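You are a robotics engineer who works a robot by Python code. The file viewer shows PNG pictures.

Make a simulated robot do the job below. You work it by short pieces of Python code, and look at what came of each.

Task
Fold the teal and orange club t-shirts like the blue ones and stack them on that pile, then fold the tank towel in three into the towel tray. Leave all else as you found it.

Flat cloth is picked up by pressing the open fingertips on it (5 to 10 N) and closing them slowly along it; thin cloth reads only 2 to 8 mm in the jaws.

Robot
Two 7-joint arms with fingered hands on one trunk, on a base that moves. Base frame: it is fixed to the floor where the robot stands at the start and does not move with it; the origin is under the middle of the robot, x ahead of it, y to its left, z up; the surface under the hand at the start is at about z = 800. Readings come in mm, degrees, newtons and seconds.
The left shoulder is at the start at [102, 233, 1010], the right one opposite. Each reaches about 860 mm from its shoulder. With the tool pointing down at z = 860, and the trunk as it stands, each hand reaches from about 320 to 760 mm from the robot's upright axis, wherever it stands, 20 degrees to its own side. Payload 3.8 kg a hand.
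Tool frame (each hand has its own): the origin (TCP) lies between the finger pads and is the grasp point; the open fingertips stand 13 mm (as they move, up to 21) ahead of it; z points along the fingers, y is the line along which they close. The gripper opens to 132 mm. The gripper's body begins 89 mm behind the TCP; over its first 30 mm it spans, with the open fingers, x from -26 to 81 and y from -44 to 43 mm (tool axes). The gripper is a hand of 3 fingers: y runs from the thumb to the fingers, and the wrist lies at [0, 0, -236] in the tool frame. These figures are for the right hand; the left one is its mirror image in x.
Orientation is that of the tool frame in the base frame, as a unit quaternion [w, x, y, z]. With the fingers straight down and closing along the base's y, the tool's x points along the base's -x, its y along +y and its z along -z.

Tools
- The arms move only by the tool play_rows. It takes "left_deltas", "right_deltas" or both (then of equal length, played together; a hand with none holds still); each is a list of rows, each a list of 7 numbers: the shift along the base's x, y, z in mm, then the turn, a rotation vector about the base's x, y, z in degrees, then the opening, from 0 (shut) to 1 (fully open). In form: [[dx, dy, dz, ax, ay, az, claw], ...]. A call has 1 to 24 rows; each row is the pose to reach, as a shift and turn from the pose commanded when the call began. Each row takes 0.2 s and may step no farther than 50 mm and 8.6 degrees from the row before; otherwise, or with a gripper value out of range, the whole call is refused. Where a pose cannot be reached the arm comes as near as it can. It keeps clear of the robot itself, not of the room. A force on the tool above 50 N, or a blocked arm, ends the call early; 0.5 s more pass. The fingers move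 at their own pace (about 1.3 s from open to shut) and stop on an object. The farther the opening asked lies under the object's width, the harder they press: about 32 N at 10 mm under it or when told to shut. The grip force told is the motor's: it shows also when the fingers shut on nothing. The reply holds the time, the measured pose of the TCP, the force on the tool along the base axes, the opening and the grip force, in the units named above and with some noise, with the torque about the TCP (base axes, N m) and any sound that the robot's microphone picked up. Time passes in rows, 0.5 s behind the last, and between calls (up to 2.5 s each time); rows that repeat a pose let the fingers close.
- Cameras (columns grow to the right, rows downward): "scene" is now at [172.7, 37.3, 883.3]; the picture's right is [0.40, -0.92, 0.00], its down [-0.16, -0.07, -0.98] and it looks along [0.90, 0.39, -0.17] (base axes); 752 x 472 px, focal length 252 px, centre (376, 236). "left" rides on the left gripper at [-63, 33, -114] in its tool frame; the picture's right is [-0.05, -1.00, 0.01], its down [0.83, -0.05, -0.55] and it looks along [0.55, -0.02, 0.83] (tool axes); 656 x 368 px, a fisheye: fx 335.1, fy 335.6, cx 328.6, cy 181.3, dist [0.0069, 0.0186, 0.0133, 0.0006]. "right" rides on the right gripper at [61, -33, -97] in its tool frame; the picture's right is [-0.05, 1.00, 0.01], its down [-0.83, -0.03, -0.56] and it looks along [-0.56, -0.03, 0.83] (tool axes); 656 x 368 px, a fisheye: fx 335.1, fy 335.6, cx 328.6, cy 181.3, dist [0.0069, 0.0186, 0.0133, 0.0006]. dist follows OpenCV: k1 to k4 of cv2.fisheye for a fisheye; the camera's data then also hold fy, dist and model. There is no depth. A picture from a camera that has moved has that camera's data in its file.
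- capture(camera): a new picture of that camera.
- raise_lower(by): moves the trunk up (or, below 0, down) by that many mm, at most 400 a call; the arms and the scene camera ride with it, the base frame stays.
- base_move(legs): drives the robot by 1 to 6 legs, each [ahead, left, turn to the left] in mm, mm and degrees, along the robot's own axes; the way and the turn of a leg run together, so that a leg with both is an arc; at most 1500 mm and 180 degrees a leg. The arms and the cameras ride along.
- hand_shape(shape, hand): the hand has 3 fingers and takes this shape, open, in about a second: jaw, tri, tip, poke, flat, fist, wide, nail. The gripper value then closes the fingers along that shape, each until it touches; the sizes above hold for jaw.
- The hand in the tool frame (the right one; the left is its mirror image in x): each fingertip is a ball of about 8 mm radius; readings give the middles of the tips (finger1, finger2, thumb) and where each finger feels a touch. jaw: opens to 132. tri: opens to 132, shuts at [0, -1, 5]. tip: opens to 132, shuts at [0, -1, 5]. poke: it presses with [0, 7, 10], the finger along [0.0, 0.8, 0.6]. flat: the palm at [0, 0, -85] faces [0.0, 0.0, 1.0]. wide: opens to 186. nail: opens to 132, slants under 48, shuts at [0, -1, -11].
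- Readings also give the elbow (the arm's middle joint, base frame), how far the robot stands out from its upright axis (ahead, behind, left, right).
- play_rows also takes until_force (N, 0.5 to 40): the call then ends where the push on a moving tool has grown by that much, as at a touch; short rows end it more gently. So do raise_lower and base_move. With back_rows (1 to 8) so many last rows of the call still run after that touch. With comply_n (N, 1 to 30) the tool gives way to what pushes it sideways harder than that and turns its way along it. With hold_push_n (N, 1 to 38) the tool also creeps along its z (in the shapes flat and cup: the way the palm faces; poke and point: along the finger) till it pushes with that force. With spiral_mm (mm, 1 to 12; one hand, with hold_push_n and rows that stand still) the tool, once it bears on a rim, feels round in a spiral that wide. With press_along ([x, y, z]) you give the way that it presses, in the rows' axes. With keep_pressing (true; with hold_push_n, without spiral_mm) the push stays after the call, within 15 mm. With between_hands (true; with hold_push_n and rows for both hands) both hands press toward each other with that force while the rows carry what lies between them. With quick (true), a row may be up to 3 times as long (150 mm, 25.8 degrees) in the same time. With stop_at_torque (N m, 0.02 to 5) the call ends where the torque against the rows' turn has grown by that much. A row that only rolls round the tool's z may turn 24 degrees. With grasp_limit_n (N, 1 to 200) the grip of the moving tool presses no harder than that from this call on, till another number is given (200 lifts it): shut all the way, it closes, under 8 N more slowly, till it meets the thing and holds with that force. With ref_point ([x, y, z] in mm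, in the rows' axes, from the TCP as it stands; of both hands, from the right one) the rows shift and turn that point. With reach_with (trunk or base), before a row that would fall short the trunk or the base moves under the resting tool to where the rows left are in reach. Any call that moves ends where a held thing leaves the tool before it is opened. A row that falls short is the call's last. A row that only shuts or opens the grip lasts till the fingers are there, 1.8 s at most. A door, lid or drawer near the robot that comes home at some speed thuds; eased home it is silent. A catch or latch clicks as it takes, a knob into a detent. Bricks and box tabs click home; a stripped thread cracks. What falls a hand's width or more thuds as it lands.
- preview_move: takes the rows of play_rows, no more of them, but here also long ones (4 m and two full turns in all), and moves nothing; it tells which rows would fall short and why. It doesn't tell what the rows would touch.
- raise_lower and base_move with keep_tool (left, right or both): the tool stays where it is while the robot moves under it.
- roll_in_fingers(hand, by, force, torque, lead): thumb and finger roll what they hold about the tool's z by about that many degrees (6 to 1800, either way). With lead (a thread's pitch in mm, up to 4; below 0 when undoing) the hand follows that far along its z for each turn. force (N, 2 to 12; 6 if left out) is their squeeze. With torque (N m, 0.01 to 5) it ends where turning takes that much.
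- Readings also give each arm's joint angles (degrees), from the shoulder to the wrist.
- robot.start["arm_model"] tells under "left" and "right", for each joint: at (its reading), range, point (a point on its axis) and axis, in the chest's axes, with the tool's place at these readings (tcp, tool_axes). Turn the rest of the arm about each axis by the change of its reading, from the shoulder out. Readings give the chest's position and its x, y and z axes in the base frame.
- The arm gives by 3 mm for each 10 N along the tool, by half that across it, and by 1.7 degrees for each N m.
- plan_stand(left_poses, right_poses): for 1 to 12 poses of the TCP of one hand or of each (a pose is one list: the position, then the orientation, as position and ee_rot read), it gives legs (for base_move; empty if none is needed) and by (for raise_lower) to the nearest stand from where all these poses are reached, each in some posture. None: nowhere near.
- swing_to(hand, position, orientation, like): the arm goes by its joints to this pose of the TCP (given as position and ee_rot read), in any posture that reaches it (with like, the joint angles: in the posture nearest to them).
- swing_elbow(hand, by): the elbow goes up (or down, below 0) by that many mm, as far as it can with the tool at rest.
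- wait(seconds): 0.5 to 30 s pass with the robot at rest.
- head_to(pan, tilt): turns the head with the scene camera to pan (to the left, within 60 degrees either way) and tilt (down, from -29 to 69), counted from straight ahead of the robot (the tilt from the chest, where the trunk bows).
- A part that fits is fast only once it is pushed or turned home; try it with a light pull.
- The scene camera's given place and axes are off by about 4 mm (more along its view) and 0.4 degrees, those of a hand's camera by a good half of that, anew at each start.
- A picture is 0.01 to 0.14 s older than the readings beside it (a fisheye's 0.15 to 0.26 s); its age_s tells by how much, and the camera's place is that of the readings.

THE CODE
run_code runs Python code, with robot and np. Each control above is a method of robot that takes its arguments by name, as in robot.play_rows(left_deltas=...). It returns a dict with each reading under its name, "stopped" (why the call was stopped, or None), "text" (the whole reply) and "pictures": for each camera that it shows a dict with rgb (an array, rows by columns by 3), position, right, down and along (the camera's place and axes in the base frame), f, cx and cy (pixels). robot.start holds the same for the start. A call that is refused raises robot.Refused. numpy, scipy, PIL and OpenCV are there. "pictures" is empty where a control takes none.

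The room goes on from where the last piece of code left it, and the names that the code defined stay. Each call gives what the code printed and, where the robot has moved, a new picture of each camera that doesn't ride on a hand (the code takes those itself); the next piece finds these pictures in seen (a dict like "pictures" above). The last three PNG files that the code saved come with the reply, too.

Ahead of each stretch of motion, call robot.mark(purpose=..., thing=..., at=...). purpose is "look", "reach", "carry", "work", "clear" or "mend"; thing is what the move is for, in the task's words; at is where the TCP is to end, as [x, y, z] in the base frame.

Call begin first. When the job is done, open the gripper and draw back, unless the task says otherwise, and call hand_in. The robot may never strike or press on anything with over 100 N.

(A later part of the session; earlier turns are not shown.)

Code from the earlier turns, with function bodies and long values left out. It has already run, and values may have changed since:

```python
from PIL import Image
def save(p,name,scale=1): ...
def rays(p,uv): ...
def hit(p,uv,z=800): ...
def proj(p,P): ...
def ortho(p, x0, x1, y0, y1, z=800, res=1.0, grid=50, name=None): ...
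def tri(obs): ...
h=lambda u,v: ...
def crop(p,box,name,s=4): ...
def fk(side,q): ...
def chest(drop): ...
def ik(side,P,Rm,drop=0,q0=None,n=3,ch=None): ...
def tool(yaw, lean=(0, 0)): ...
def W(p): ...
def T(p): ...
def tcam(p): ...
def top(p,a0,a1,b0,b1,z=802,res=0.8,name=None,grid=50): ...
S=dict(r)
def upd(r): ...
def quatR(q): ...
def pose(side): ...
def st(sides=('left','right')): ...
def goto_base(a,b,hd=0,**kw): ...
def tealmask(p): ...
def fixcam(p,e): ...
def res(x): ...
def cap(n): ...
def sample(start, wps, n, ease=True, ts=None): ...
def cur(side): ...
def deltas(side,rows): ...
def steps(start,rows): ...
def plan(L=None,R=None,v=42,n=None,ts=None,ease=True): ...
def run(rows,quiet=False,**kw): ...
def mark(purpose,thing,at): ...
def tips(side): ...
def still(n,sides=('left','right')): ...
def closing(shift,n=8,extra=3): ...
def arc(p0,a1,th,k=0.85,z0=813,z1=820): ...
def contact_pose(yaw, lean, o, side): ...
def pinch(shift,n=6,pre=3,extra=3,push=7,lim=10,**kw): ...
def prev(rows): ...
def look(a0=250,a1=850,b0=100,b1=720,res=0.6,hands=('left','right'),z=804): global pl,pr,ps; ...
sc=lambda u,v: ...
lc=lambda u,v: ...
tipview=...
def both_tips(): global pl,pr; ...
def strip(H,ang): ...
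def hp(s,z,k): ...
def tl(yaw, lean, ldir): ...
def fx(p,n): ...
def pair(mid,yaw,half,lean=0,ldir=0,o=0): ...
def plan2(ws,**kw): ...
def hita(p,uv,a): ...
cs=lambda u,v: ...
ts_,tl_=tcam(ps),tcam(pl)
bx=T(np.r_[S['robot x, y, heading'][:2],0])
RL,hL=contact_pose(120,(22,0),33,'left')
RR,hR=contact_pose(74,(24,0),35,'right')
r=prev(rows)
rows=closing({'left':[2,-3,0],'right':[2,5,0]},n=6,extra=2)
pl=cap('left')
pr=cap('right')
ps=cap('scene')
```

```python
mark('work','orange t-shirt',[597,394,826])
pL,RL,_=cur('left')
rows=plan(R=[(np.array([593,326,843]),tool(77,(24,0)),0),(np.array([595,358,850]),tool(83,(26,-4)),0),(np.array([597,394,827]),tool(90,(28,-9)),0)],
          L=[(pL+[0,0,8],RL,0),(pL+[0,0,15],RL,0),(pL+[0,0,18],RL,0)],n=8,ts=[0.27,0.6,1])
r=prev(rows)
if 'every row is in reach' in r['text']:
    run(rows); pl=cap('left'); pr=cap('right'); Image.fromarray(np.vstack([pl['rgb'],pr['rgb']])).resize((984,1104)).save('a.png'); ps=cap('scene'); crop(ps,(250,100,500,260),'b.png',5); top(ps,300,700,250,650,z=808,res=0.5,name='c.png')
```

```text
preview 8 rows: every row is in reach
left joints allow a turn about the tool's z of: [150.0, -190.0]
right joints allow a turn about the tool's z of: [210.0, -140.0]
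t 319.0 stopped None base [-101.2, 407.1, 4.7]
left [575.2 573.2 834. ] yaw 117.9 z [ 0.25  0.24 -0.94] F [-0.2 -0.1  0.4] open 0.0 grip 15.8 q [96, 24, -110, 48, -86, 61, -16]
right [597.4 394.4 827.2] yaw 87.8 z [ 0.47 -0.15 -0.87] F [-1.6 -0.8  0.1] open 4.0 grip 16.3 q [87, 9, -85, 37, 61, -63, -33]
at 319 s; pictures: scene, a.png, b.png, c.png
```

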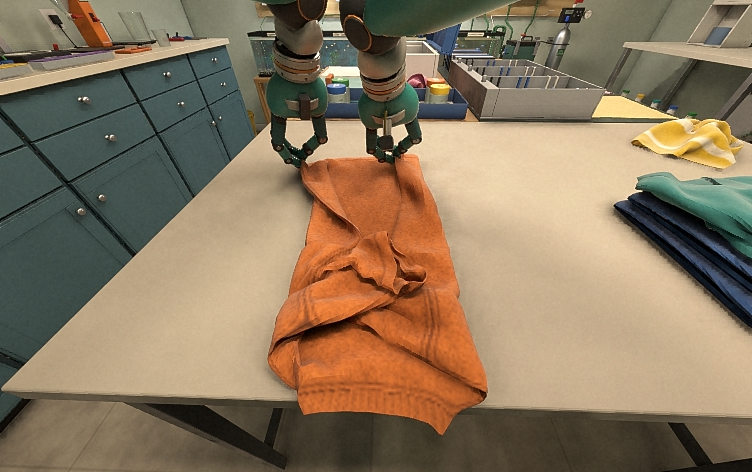

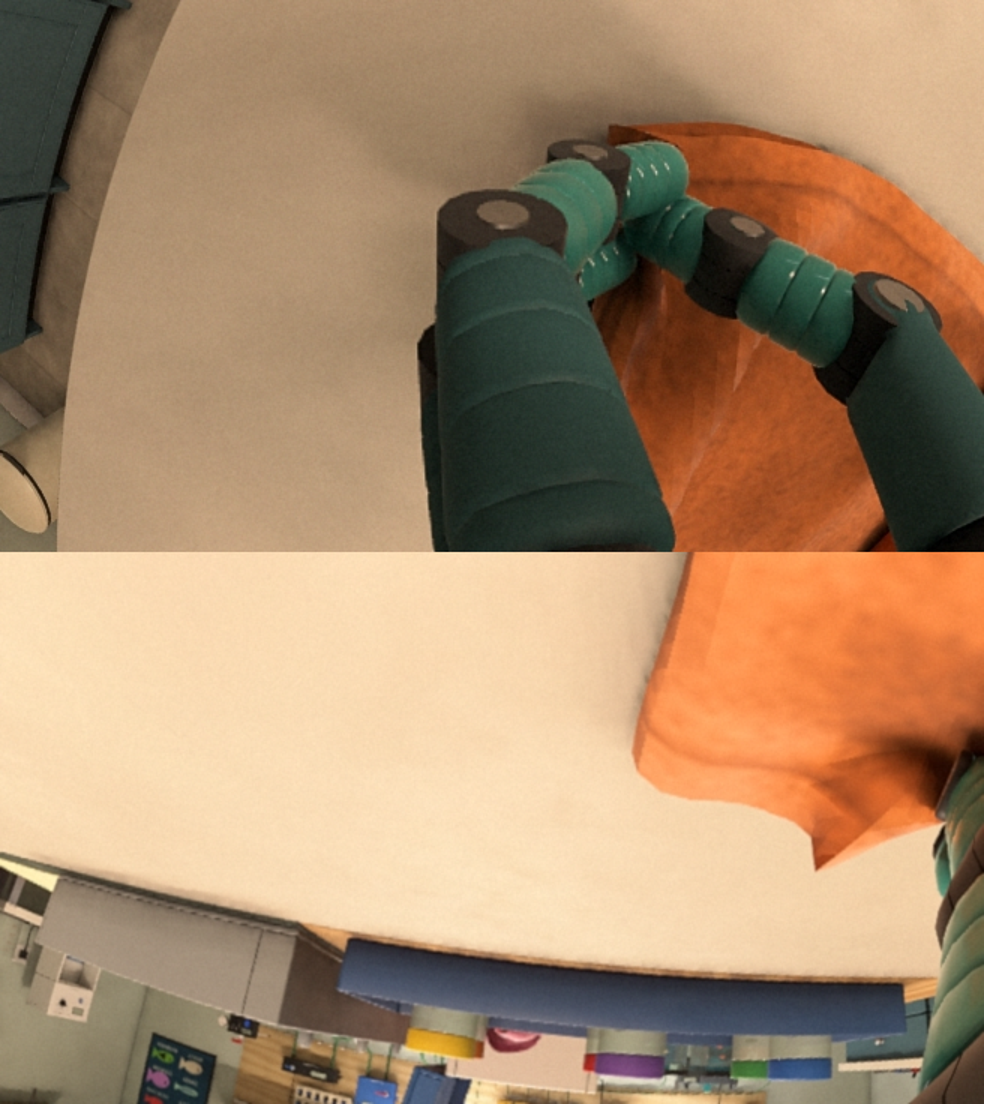

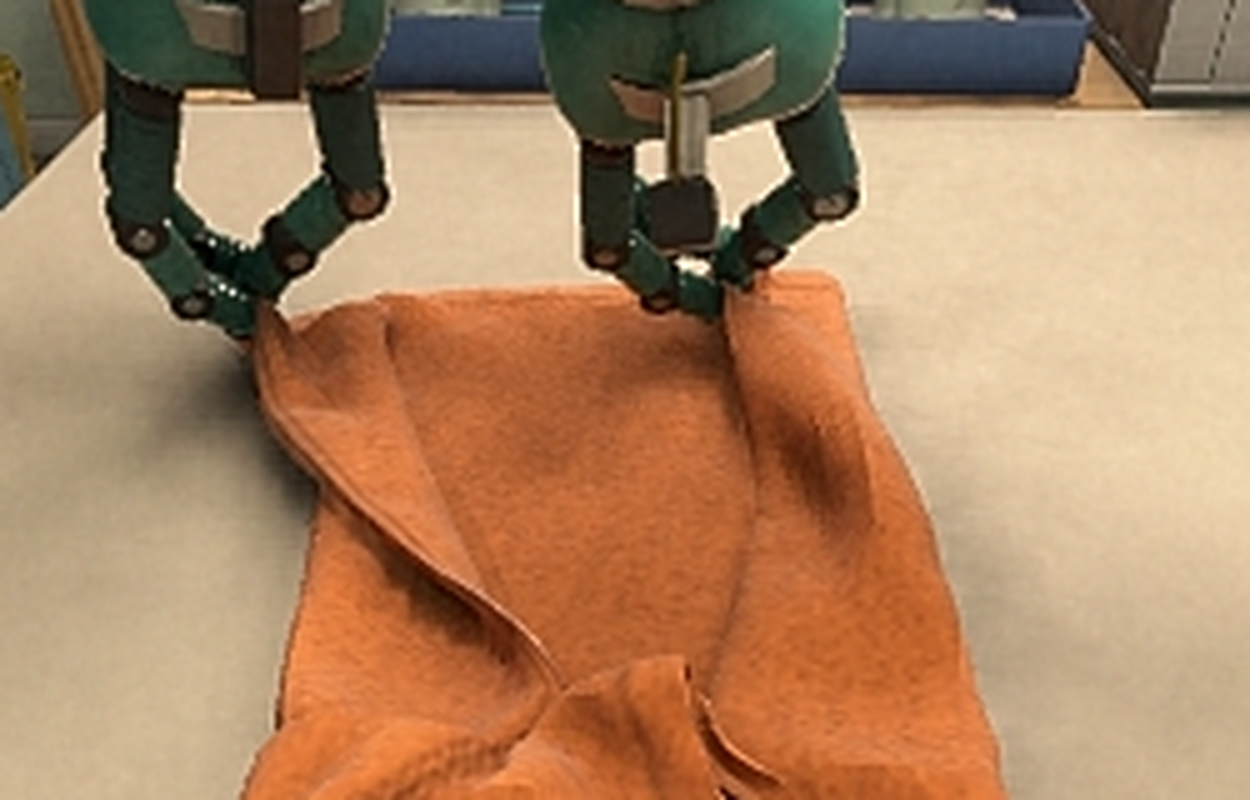

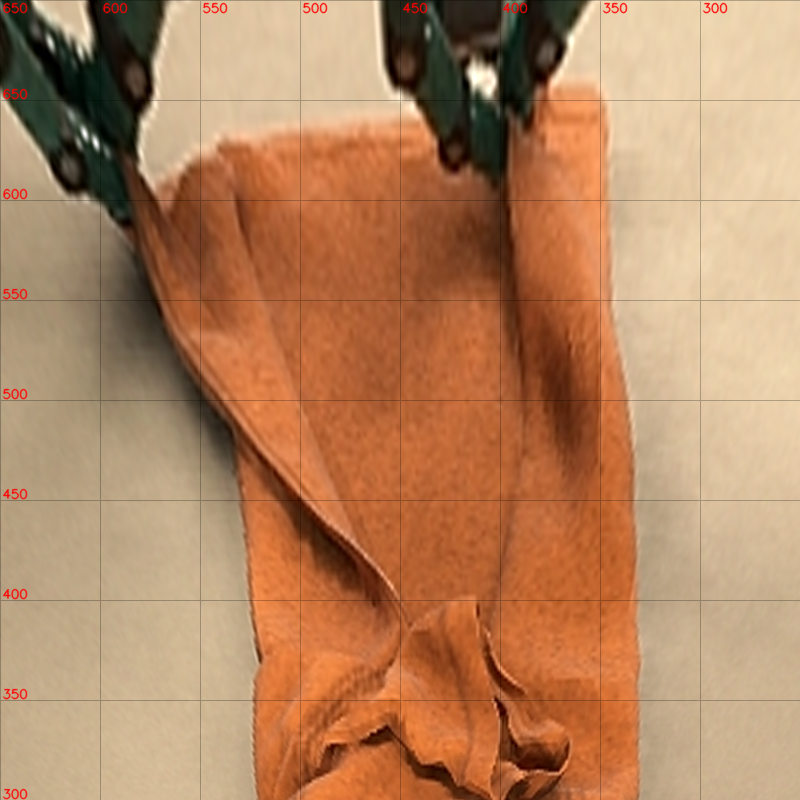

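```python
mark('work','orange t-shirt',[603,488,827])
pL,RL,_=cur('left'); pR,RR,_=cur('right')
Rw=[(pR+[0,14,-1],tool(90,(28,-4)),26),(pR+[0,24,2],tool(90,(28,0)),32),(pR+[-10,18,32],tool(95,(28,0)),34),(np.array([580,350,885]),tool(125,(28,0)),36),(np.array([585,310,885]),tool(155,(28,0)),38),(np.array([590,305,880]),tool(180,(28,0)),38)]
Lw=[(pL,RL,0),(pL+[1,-2,3],RL,0),(np.array([582,562,848]),tool(114,(20,12)),0),(np.array([592,535,858]),tool(106,(24,12)),0),(np.array([599,508,848]),tool(98,(27,12)),0),(np.array([603,488,827]),tool(92,(28,12)),0)]
rows=plan(L=Lw,R=Rw,n=19,ts=[0.15,0.25,0.38,0.62,0.82,1],ease=False)
print(steps(cur('right'),rows['right']))
r=prev(rows)
if 'every row is in reach' in r['text']:
    run(rows); pl=cap('left'); save(pl,'left.png',2); ps=cap('scene'); crop(ps,(250,100,500,260),'b.png',5); top(ps,300,700,250,650,z=808,res=0.5,name='c.png')
```

```text
(np.float64(17.7620138934067), np.float64(7.894736842105283))
preview 19 rows: every row is in reach
left joints allow a turn about the tool's z of: [140.0, -200.0]
right joints allow a turn about the tool's z of: [360.0, -50.0]
t 323.5 stopped None base [-101.2, 407.1, 4.7]
left [602.8 487.8 827.2] yaw 95.0 z [ 0.47  0.2  -0.86] F [-0.1  0.7  0.5] open 0.0 grip 15.7 q [96, 14, -114, 44, -96, 53, -26]
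right [590.1 305.2 879.5] yaw -179.9 z [ 0.47  0.   -0.88] F [-1.9 -0.8  0.9] open 37.3 grip 0.1 q [92, 36, -93, 69, 71, -54, -118]
at 324 s; pictures: scene, left.png, b.png, c.png
```

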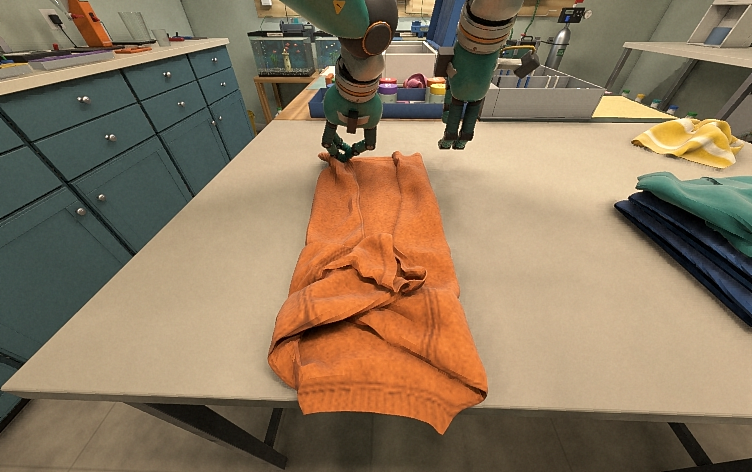

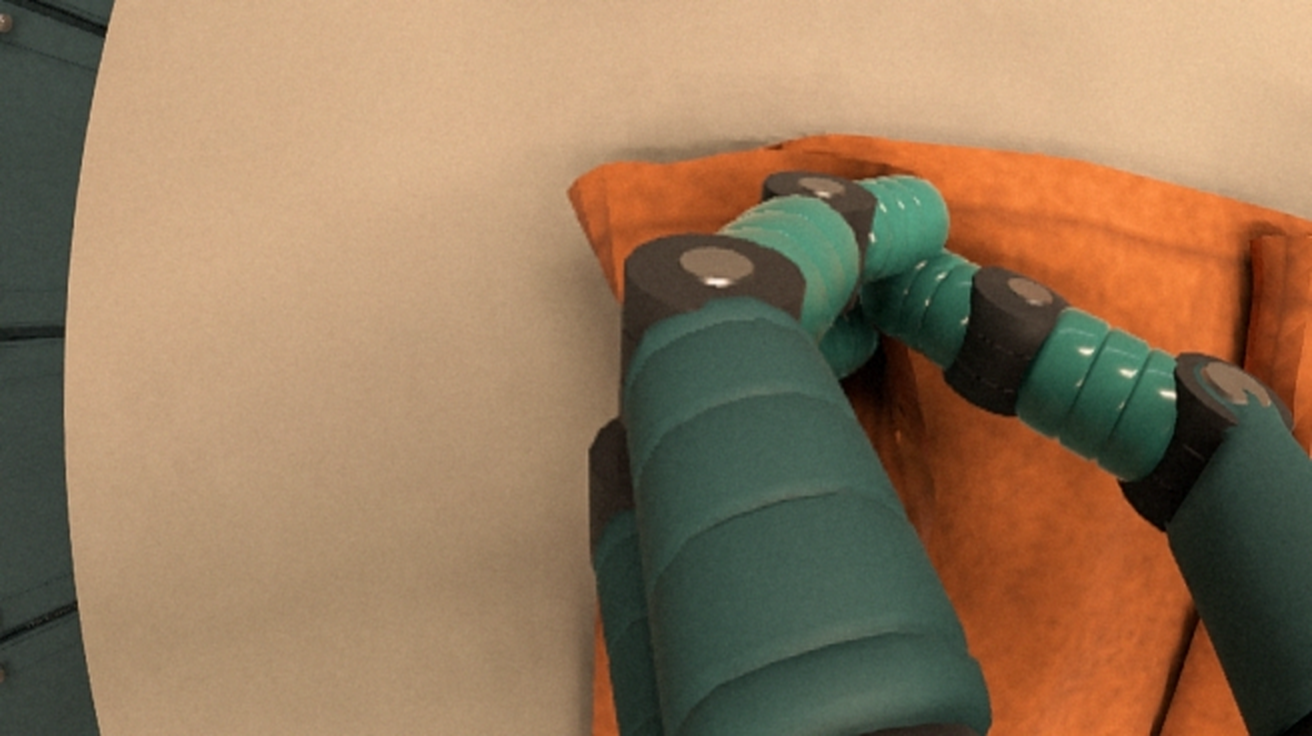

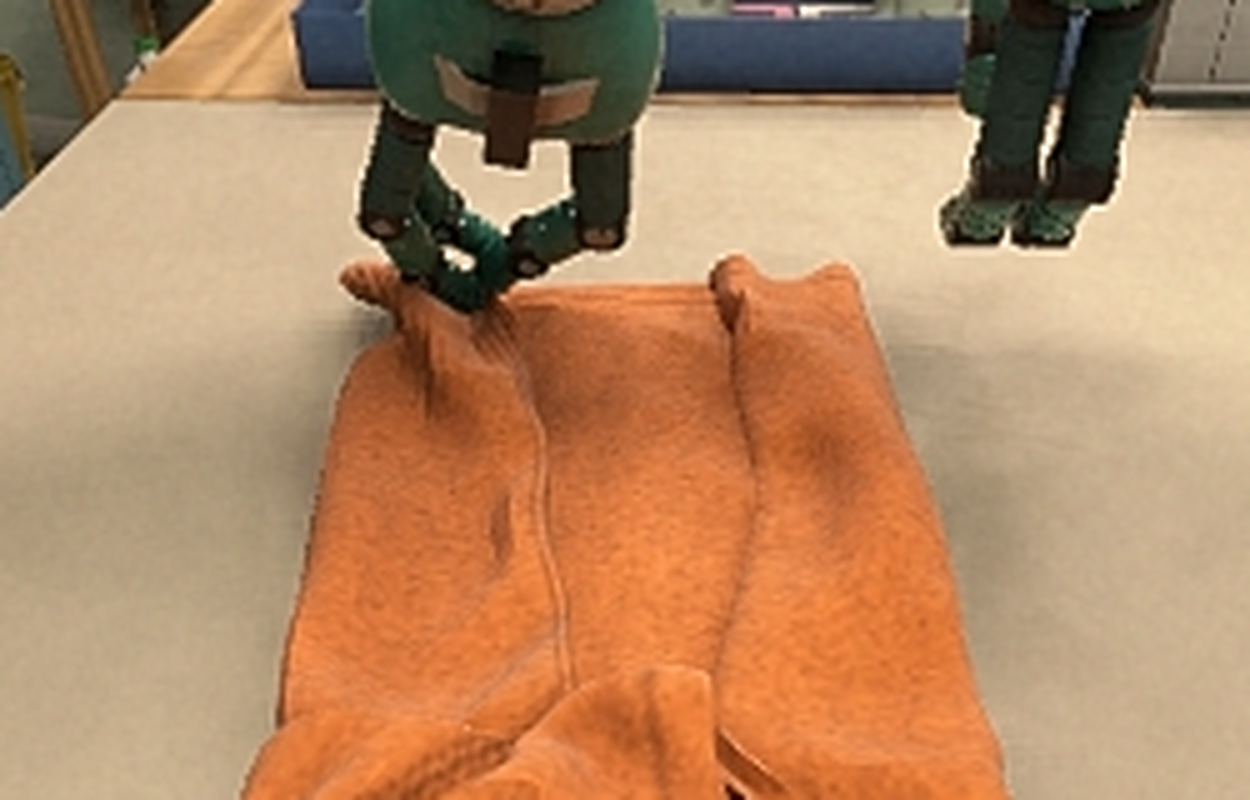

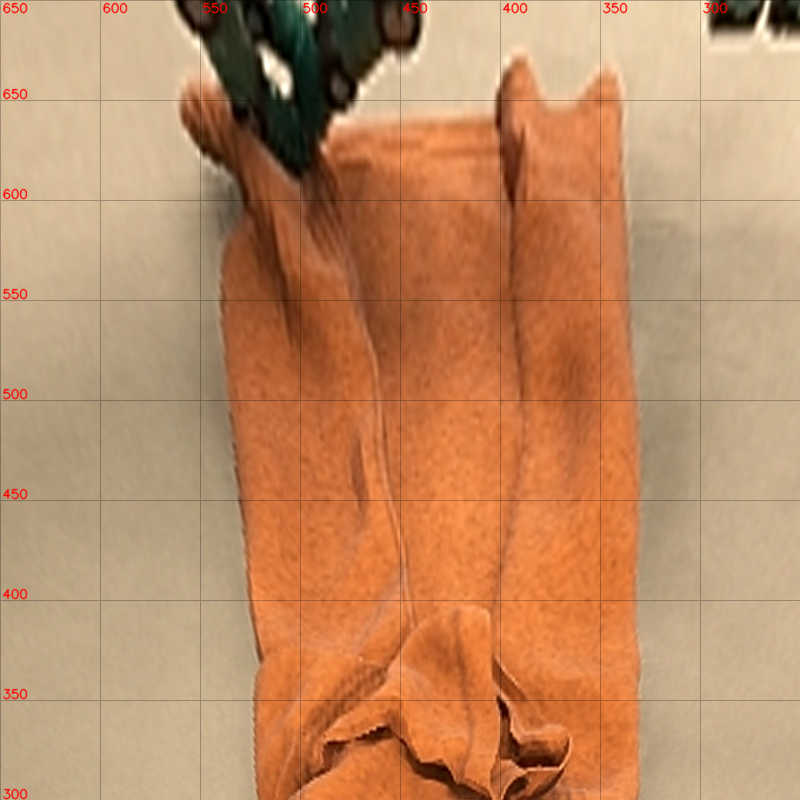

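```python
mark('clear','orange t-shirt',[600,500,865])
pL,RL,_=cur('left')
Lw=[(np.array([603,472,828]),tool(92,(28,9)),0),(np.array([603,459,827]),tool(92,(28,4)),26),(np.array([603,446,828]),tool(92,(28,0)),32),(np.array([596,452,862]),tool(97,(28,0)),34),(np.array([592,490,872]),tool(135,(27,0)),38),(np.array([598,502,862]),tool(181,(26,0)),40)]
pR,RR,_=cur('right')
Rw=[(pR,RR,38),(pR,RR,38),(pR,RR,38),(pR+[0,2,0],RR,38),(np.array([596,335,876]),tool(181,(28,0)),40),(np.array([602,378,862]),tool(181,(28,0)),40)]
rows=plan(L=Lw,R=Rw,n=21,ts=[0.1,0.22,0.32,0.44,0.7,1],ease=False)
print(steps(cur('left'),rows['left']))
r=prev(rows)
if 'every row is in reach' in r['text']:
    run(rows); ps=cap('scene'); pl=cap('left'); pr=cap('right'); crop(ps,(250,100,500,260),'b.png',5); top(ps,150,700,250,650,z=810,res=0.6,name='c.png')
    Image.fromarray(np.hstack([top(pl,540,680,420,560,z=814,res=0.2,grid=20),top(pr,540,680,320,460,z=814,res=0.2,grid=20)])).save('a.png')
```

```text
(np.float64(16.576579881036256), np.float64(7.3032187609483925))
preview 21 rows: every row is in reach
left joints allow a turn about the tool's z of: [230.0, -110.0]
right joints allow a turn about the tool's z of: [340.0, -50.0]
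t 328.3 stopped None base [-101.2, 407.1, 4.7]
left [598.  502.4 861.9] yaw -179.1 z [ 0.44  0.   -0.9 ] F [-0.4  0.4  0.5] open 38.1 grip 0.0 q [98, 28, -108, 59, -93, 46, 60]
right [601.7 377.3 862.1] yaw -178.9 z [ 0.46  0.   -0.89] F [-1.7 -0.8  0.7] open 38.7 grip 0.1 q [91, 22, -91, 53, 72, -56, -121]
at 328 s; pictures: scene, b.png, c.png, a.png
```

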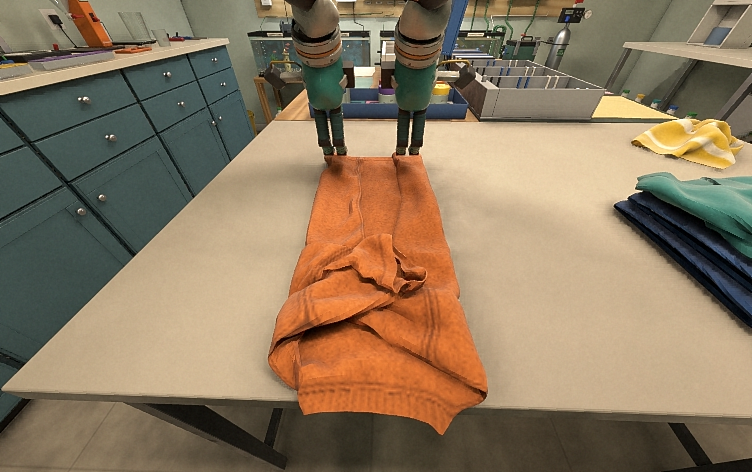

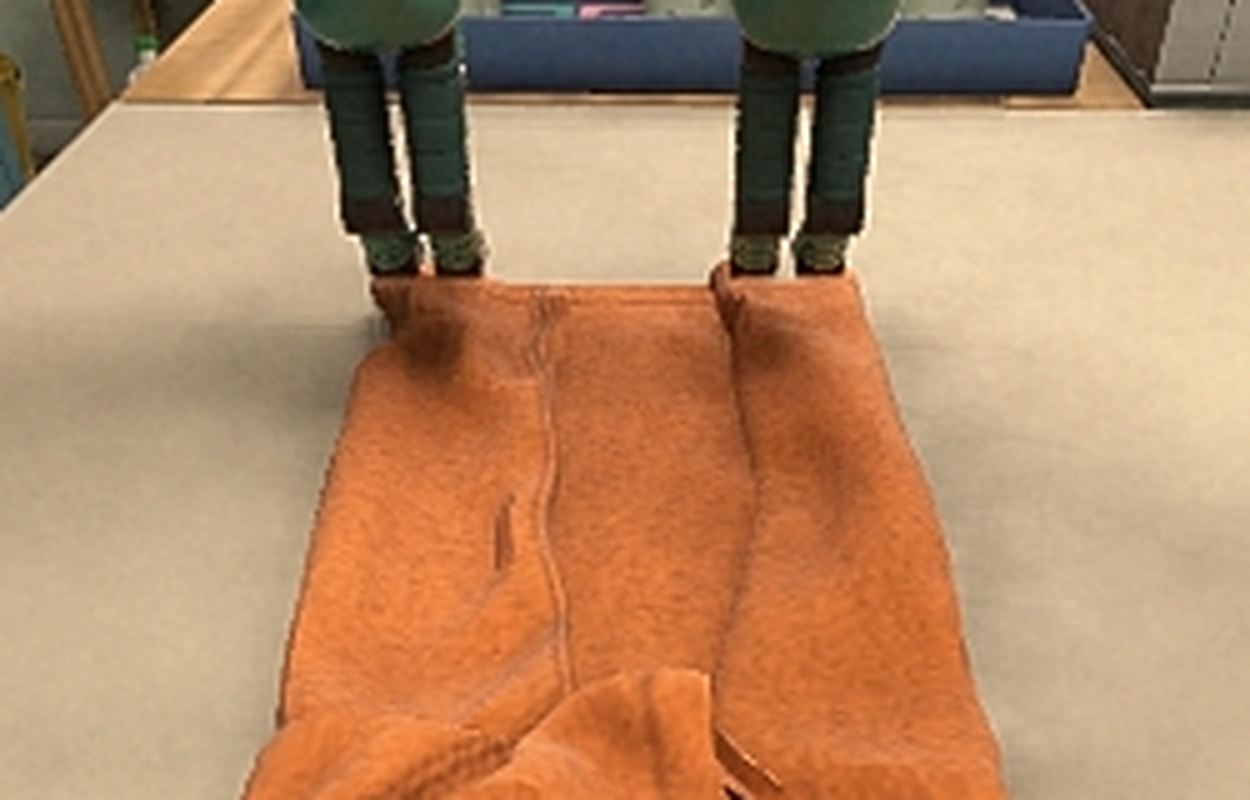

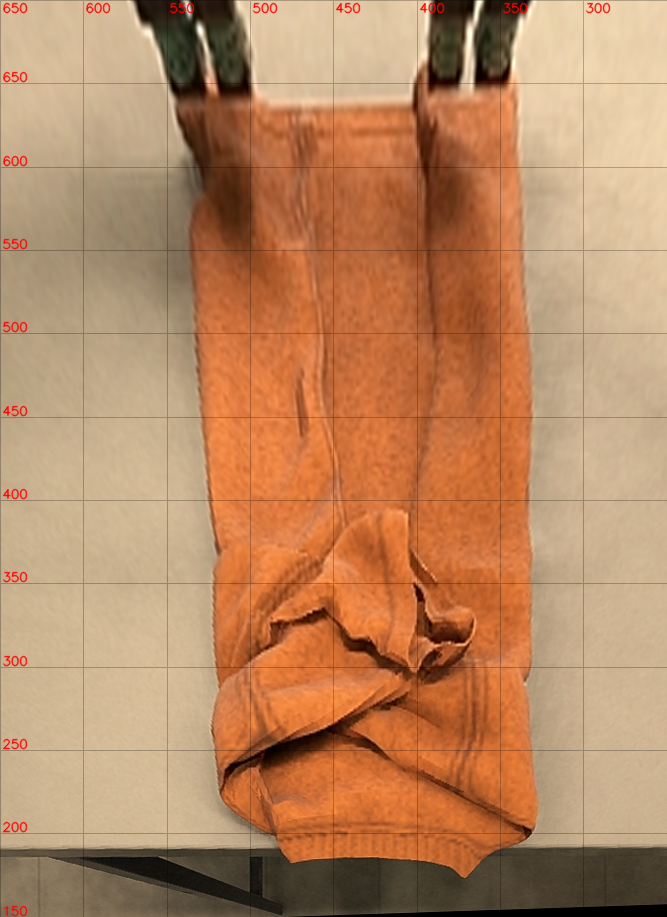

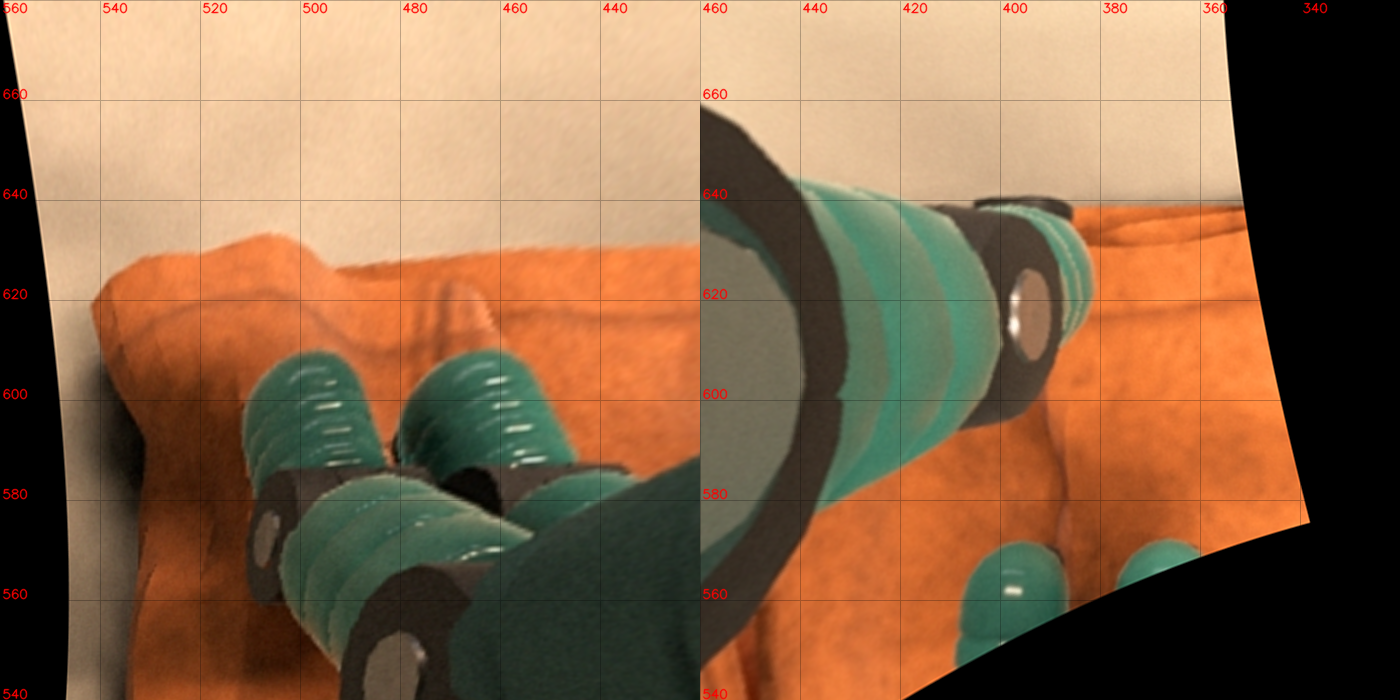

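```python
for ba,drop in ((0,0),(0,40),(0,60),(-20,70),(-40,90)):
    print(ba,drop,[ (round(ik(s,np.array(P)-[ba,438,0],tool(182,(0,0)),drop)[0],1), round(ik(s,np.array(P)-[ba,438,0],tool(182,(0,0)),drop)[1][3])) for s,P in (('left',(612,502,814)),('right',(620,377,814)))])
```

```text
0 0 [(np.float64(2.8), 11), (np.float64(9.3), 11)]
0 40 [(np.float64(0.0), 41), (np.float64(0.0), 35)]
0 60 [(np.float64(0.0), 48), (np.float64(0.0), 43)]
-20 70 [(np.float64(0.0), 40), (np.float64(0.0), 33)]
-40 90 [(np.float64(0.0), 32), (np.float64(0.0), 21)]
at 328 s; pictures: none, as the robot has not moved
```

```python
mark('reach','orange t-shirt',[610,502,820])
goto_base(-2,436,keep_tool='both'); upd(robot.raise_lower(by=-42,keep_tool='both')); st()
rows=plan(L=[(np.array([608,502,845]),tool(182,(0,0)),42)],R=[(np.array([615,375,845]),tool(182,(0,0)),42)],n=4)
r=prev(rows)
if 'every row is in reach' in r['text']:
    run(rows); ps=cap('scene'); pl=cap('left'); pr=cap('right'); save(ps,'scene.png',2)
    Image.fromarray(np.hstack([tipview('left',pl,None,z=812)[:700,:700],tipview('right',pr,None,z=812)[:700,:700]])).save('a.png')
```

```text
t 332.1 stopped None base [-37.7, 437.0, 4.6]
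left [596.7 502.8 862.9] yaw -179.3 z [ 0.44  0.   -0.9 ] F [-0.3  0.6  0.9] open 38.1 grip 0.1 q [118, 40, -111, 92, -105, 52, 87]
right [601.4 377.7 863.2] yaw -178.8 z [ 0.48  0.   -0.88] F [-2.  -0.6  0.7] open 38.9 grip 0.0 q [104, 42, -91, 92, 63, -65, -98]
preview 4 rows: every row is in reach
left joints allow a turn about the tool's z of: [220.0, -130.0]
right joints allow a turn about the tool's z of: [310.0, -30.0]
t 333.4 stopped None base [-37.7, 437.0, 4.6]
left [607.9 501.9 843.7] yaw -178.1 z [-0. -0. -1.] F [0.1 0.8 0.7] open 39.7 grip 0.1 q [109, 29, -100, 54, -70, 72, 45]
right [614.7 374.8 844. ] yaw -178.2 z [-0.01  0.01 -1.  ] F [-0.4 -0.8  1. ] open 40.5 grip 0.1 q [102, 28, -84, 50, 96, -80, -139]
at 333 s; pictures: scene, scene.png, a.png
```

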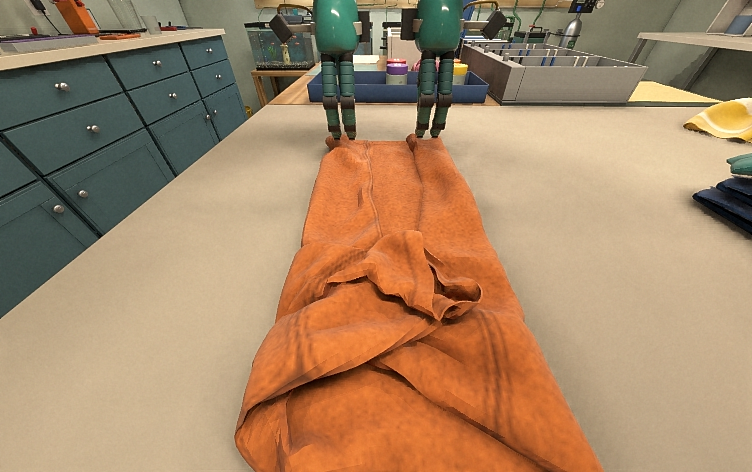

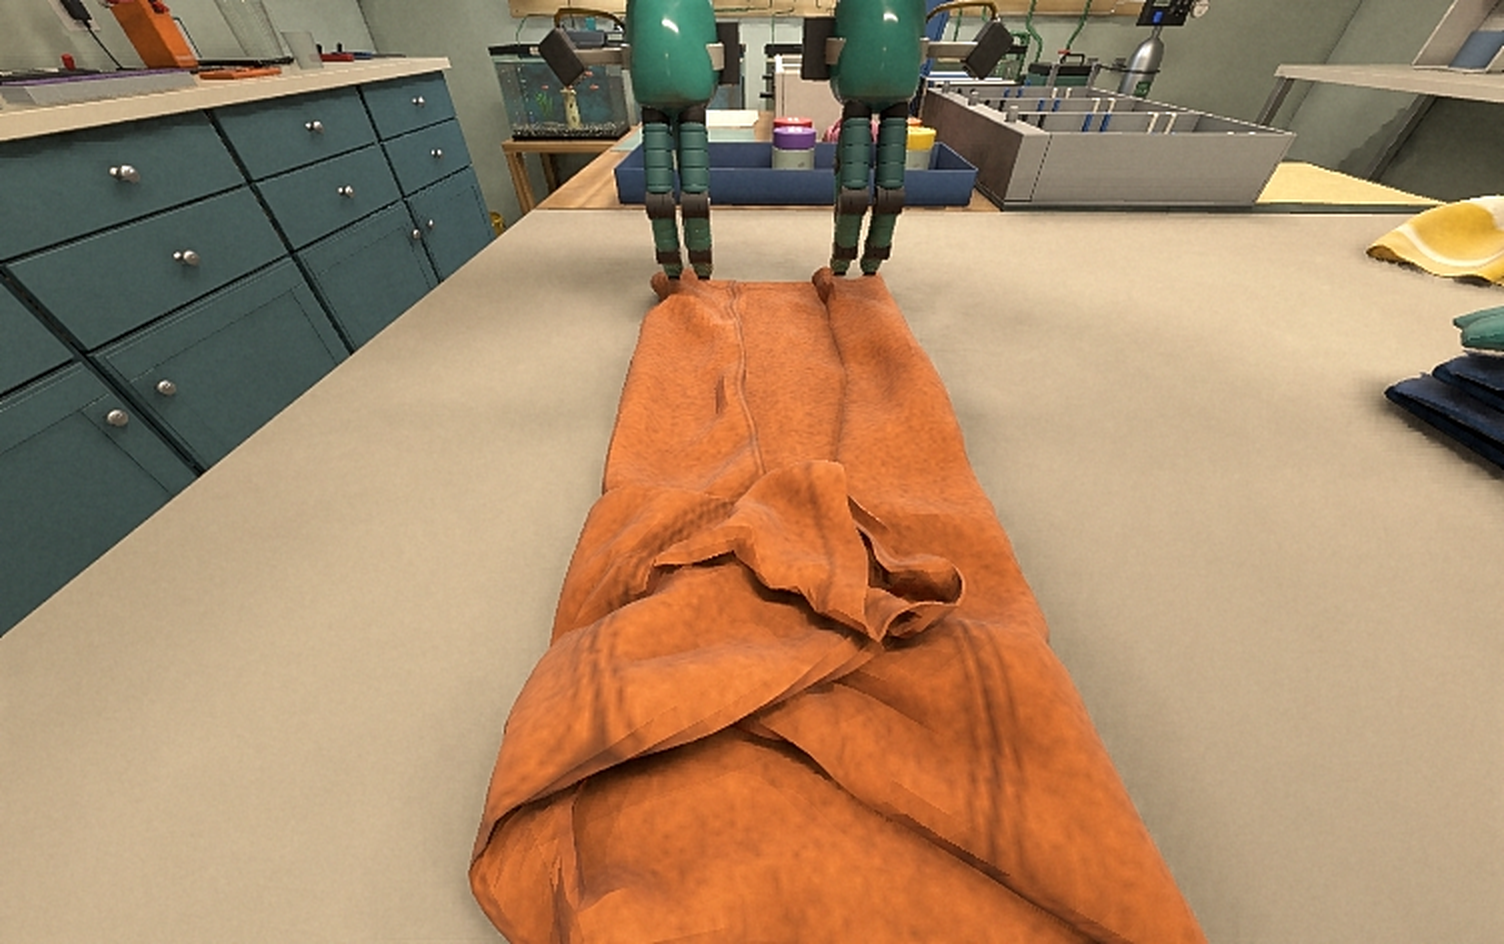

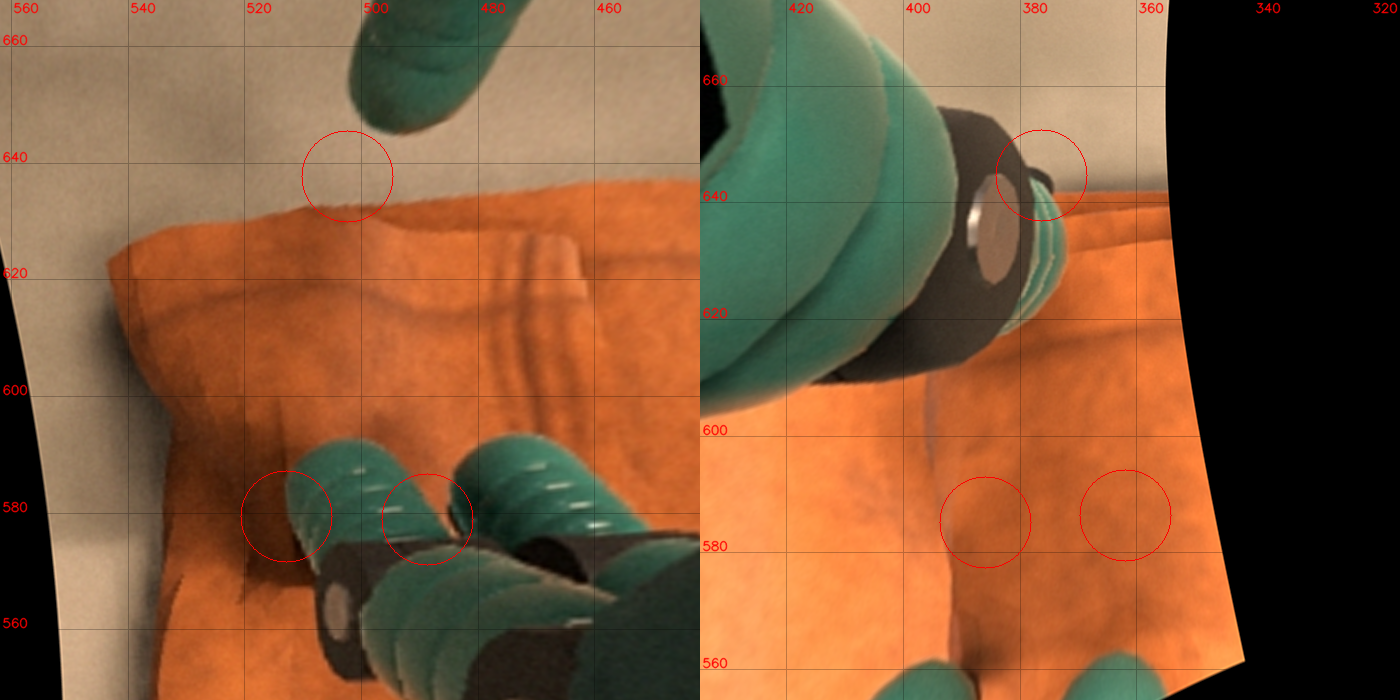

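```python
run(plan(L=[(np.array([615,503,819]),tool(182,(-3,0)),42)],R=[(np.array([623,374,819]),tool(182,(-3,0)),42)],n=3),quiet=True)
pinch({'left':[-8,0,0],'right':[-8,0,0]},n=8,pre=3,extra=2,push=7,lim=17)
pl=cap('left'); pr=cap('right'); Image.fromarray(np.vstack([pl['rgb'],pr['rgb']])).resize((984,1104)).save('a.png')
```

```text
left joints allow a turn about the tool's z of: [210.0, -140.0]
right joints allow a turn about the tool's z of: [320.0, -20.0]
left joints allow a turn about the tool's z of: [210.0, -130.0]
right joints allow a turn about the tool's z of: [320.0, -20.0]
t 337.6 stopped None base [-37.6, 437.0, 4.6]
left [607.9 502.6 812.6] yaw -177.6 z [-0.05 -0.   -1.  ] F [1.3 0.4 8. ] open 11.8 grip 16.8 q [105, 24, -100, 44, -69, 74, 40]
right [615.6 374.1 809.8] yaw -178.0 z [-0.05 -0.   -1.  ] F [ 1.  -0.6  7.6] open 11.4 grip 17.0 q [99, 22, -83, 38, 95, -80, -145]
left [[-12.4, 9.0, 2.8], [11.9, 8.0, 2.4], [0.0, -8.0, 1.5]]
right [[12.3, 7.4, 3.0], [-11.5, 8.3, 3.0], [-0.1, -8.2, 1.6]]
at 338 s; pictures: scene, a.png
```

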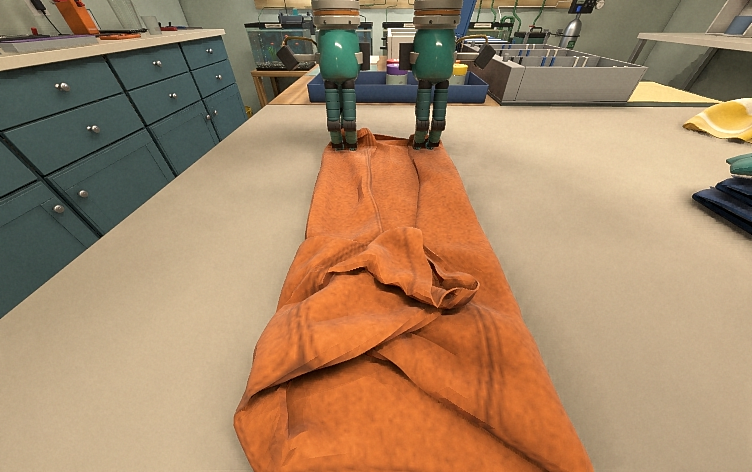

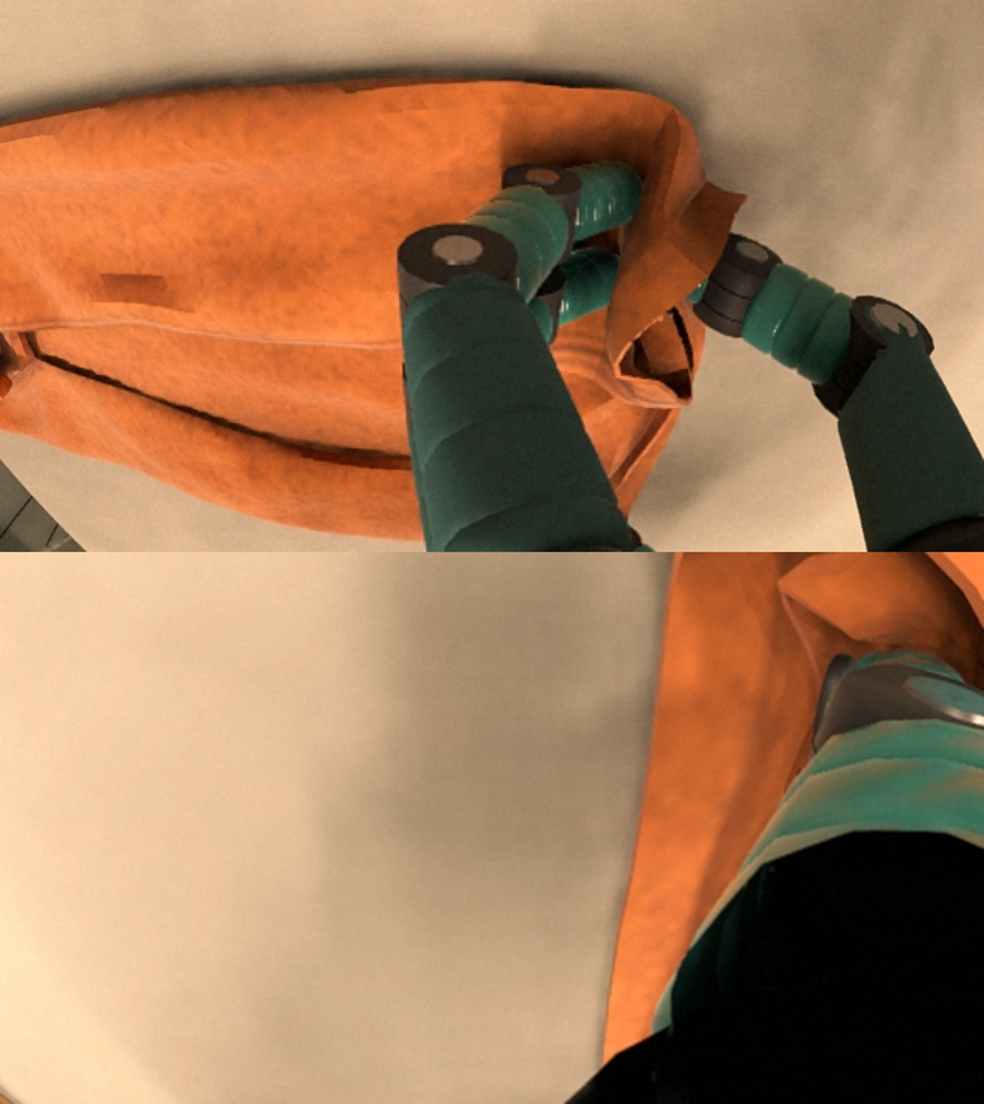

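```python
mark('work','orange t-shirt',[277,491,860])
rows=plan2([pair([600,438,850],183,64,0,0),pair([535,436,902],183,64,6,0)],v=25)
r=prev(rows)
if 'every row is in reach' in r['text']:
    run(rows,quiet=True); upd(robot.raise_lower(by=42)); goto_base(-100,432); st()
    ps=cap('scene'); save(ps,'scene.png',2); pl=cap('left'); save(pl,'left.png',2)
```

```text
preview 6 rows: every row is in reach
left joints allow a turn about the tool's z of: [240.0, -130.0]
right joints allow a turn about the tool's z of: [280.0, -50.0]
t 342.4 stopped None base [-135.6, 419.8, 4.8]
left [432.6 494.3 940.5] yaw -177.0 z [ 0.1  -0.   -0.99] F [-0.2  0.6  0.4] open 9.3 grip 16.9 q [99, 38, -88, 80, -86, 75, 65]
right [440.  365.9 940. ] yaw -176.8 z [ 0.1  -0.01 -0.99] F [-0.4 -0.7  0.8] open 6.7 grip 17.2 q [84, 33, -63, 78, 76, -92, -124]
at 342 s; pictures: scene, scene.png, left.png
```

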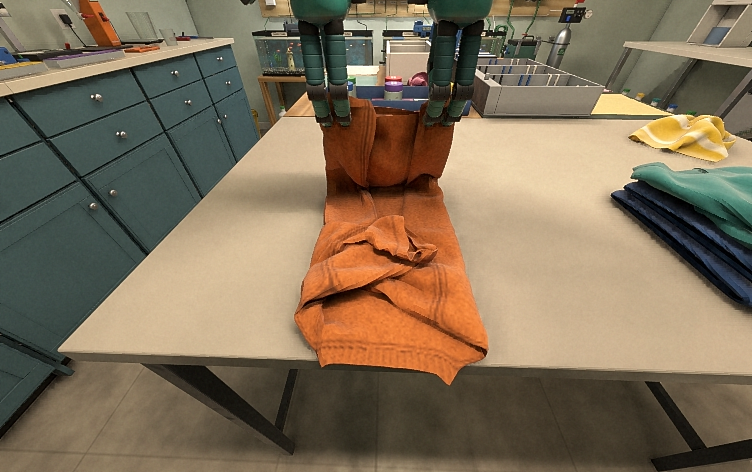

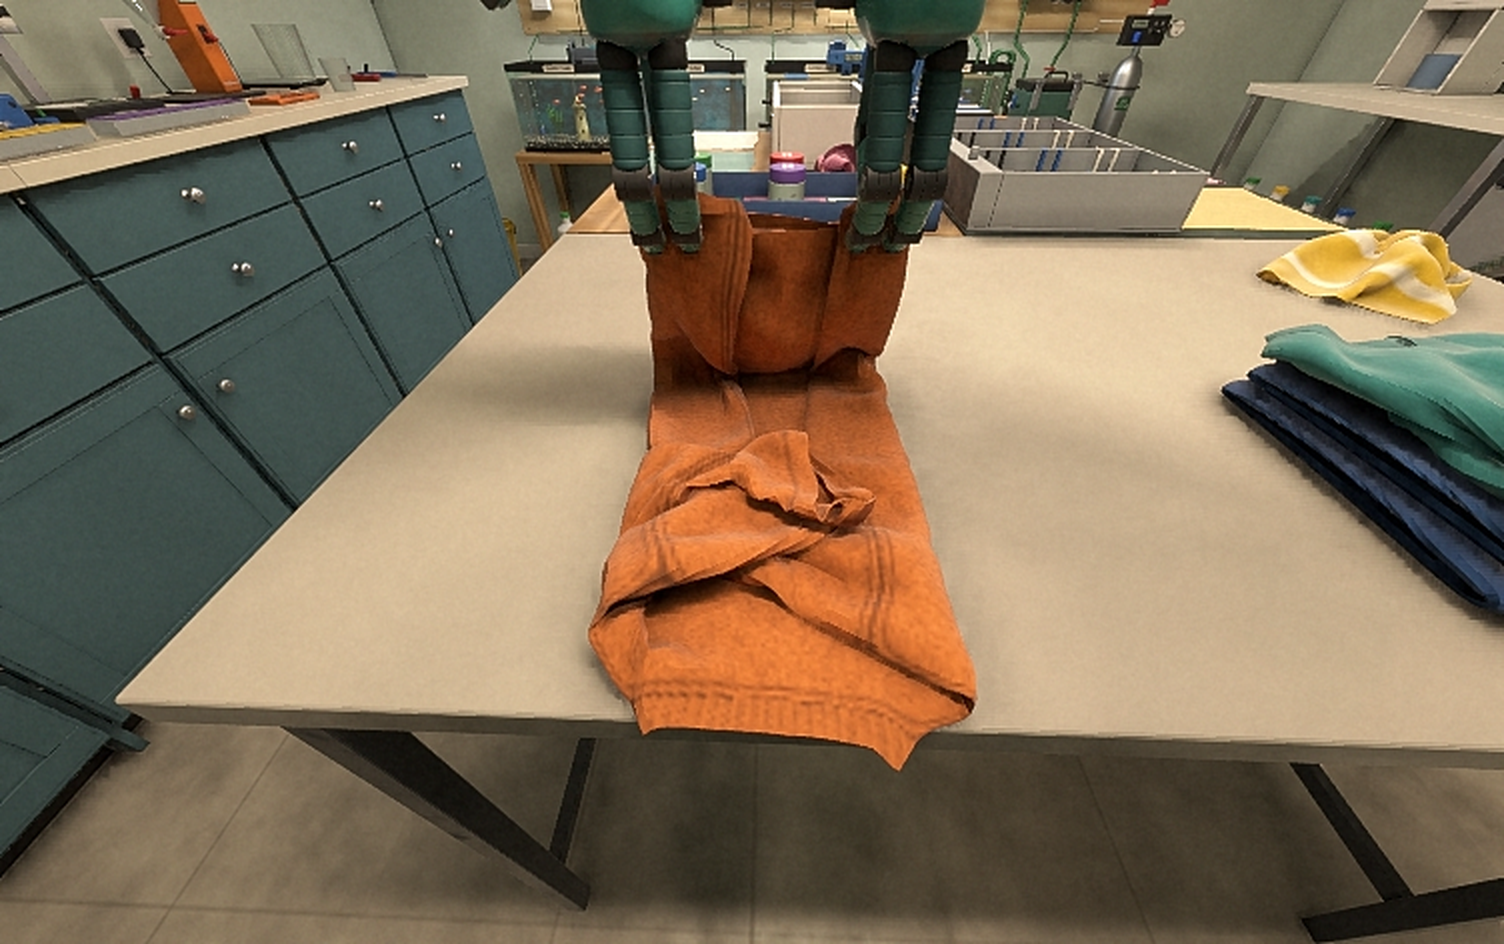

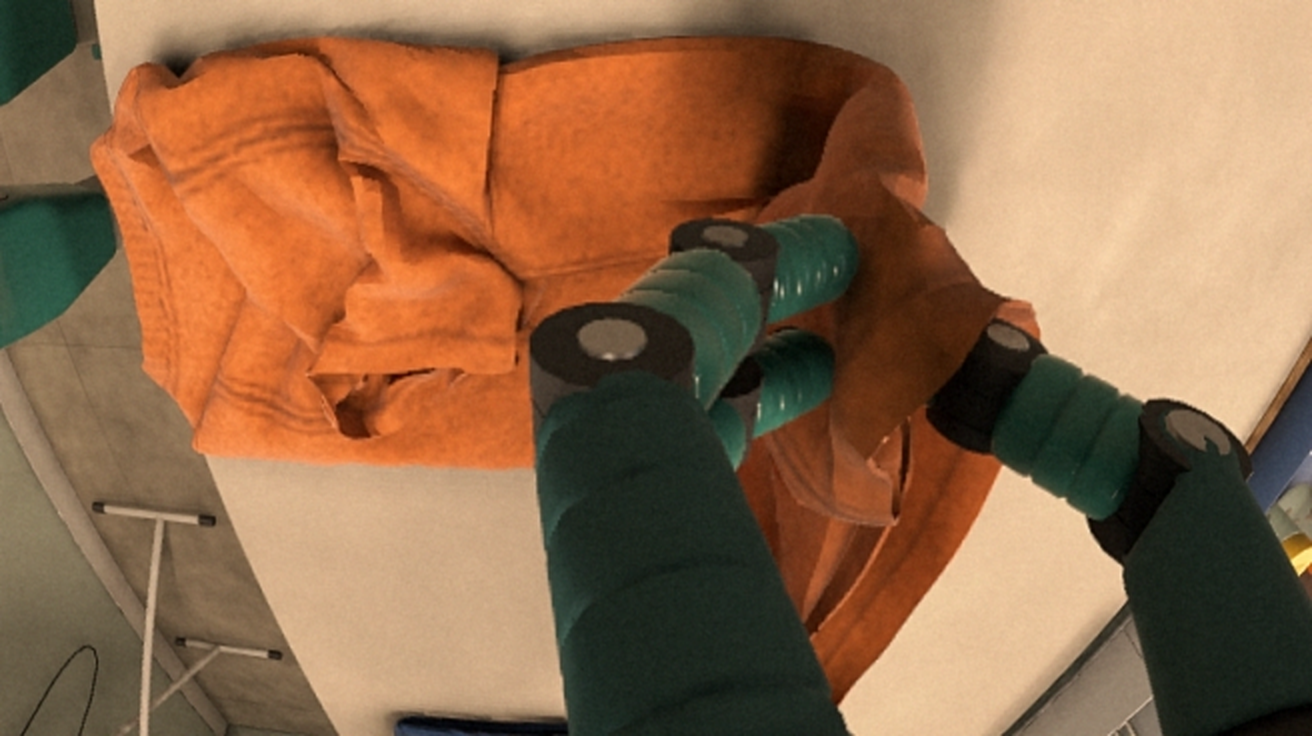

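```python
ts_=tcam(ps); print('neck',[np.round(hit(ts_,h(*uv),806)[0]) for uv in [(643,734),(900,770)]])
rows=plan2([pair([385,429,950],183,64,9,0),pair([320,428,922],182,64,14,0),pair([272,427,862],182,64,17,0)],v=25)
r=prev(rows)
if 'every row is in reach' in r['text']:
    run(rows); ps=cap('scene'); save(ps,'scene.png',2); pl=cap('left'); pr=cap('right')
    Image.fromarray(np.hstack([top(pl,130,530,290,570,z=815,res=0.5),top(pr,130,530,290,570,z=815,res=0.5)])).save('a.png'); save(pr,'right.png',2)
```

```text
neck [array([186., 485., 806.]), array([175., 374., 806.])]
preview 11 rows: every row is in reach
left joints allow a turn about the tool's z of: [330.0, -90.0]
right joints allow a turn about the tool's z of: [280.0, -140.0]
t 345.0 stopped None base [-135.8, 419.8, 4.8]
left [269.1 490.3 862.3] yaw -177.7 z [ 0.29 -0.   -0.96] F [-0.2  0.5  0.6] open 9.3 grip 16.8 q [94, 42, -98, 124, -119, 72, 111]
right [273.7 362.9 862.3] yaw -177.8 z [ 0.29  0.   -0.96] F [-0.9 -0.8  0.9] open 6.7 grip 17.7 q [70, 41, -72, 124, 53, -93, -88]
at 345 s; pictures: scene, scene.png, a.png, right.png
```

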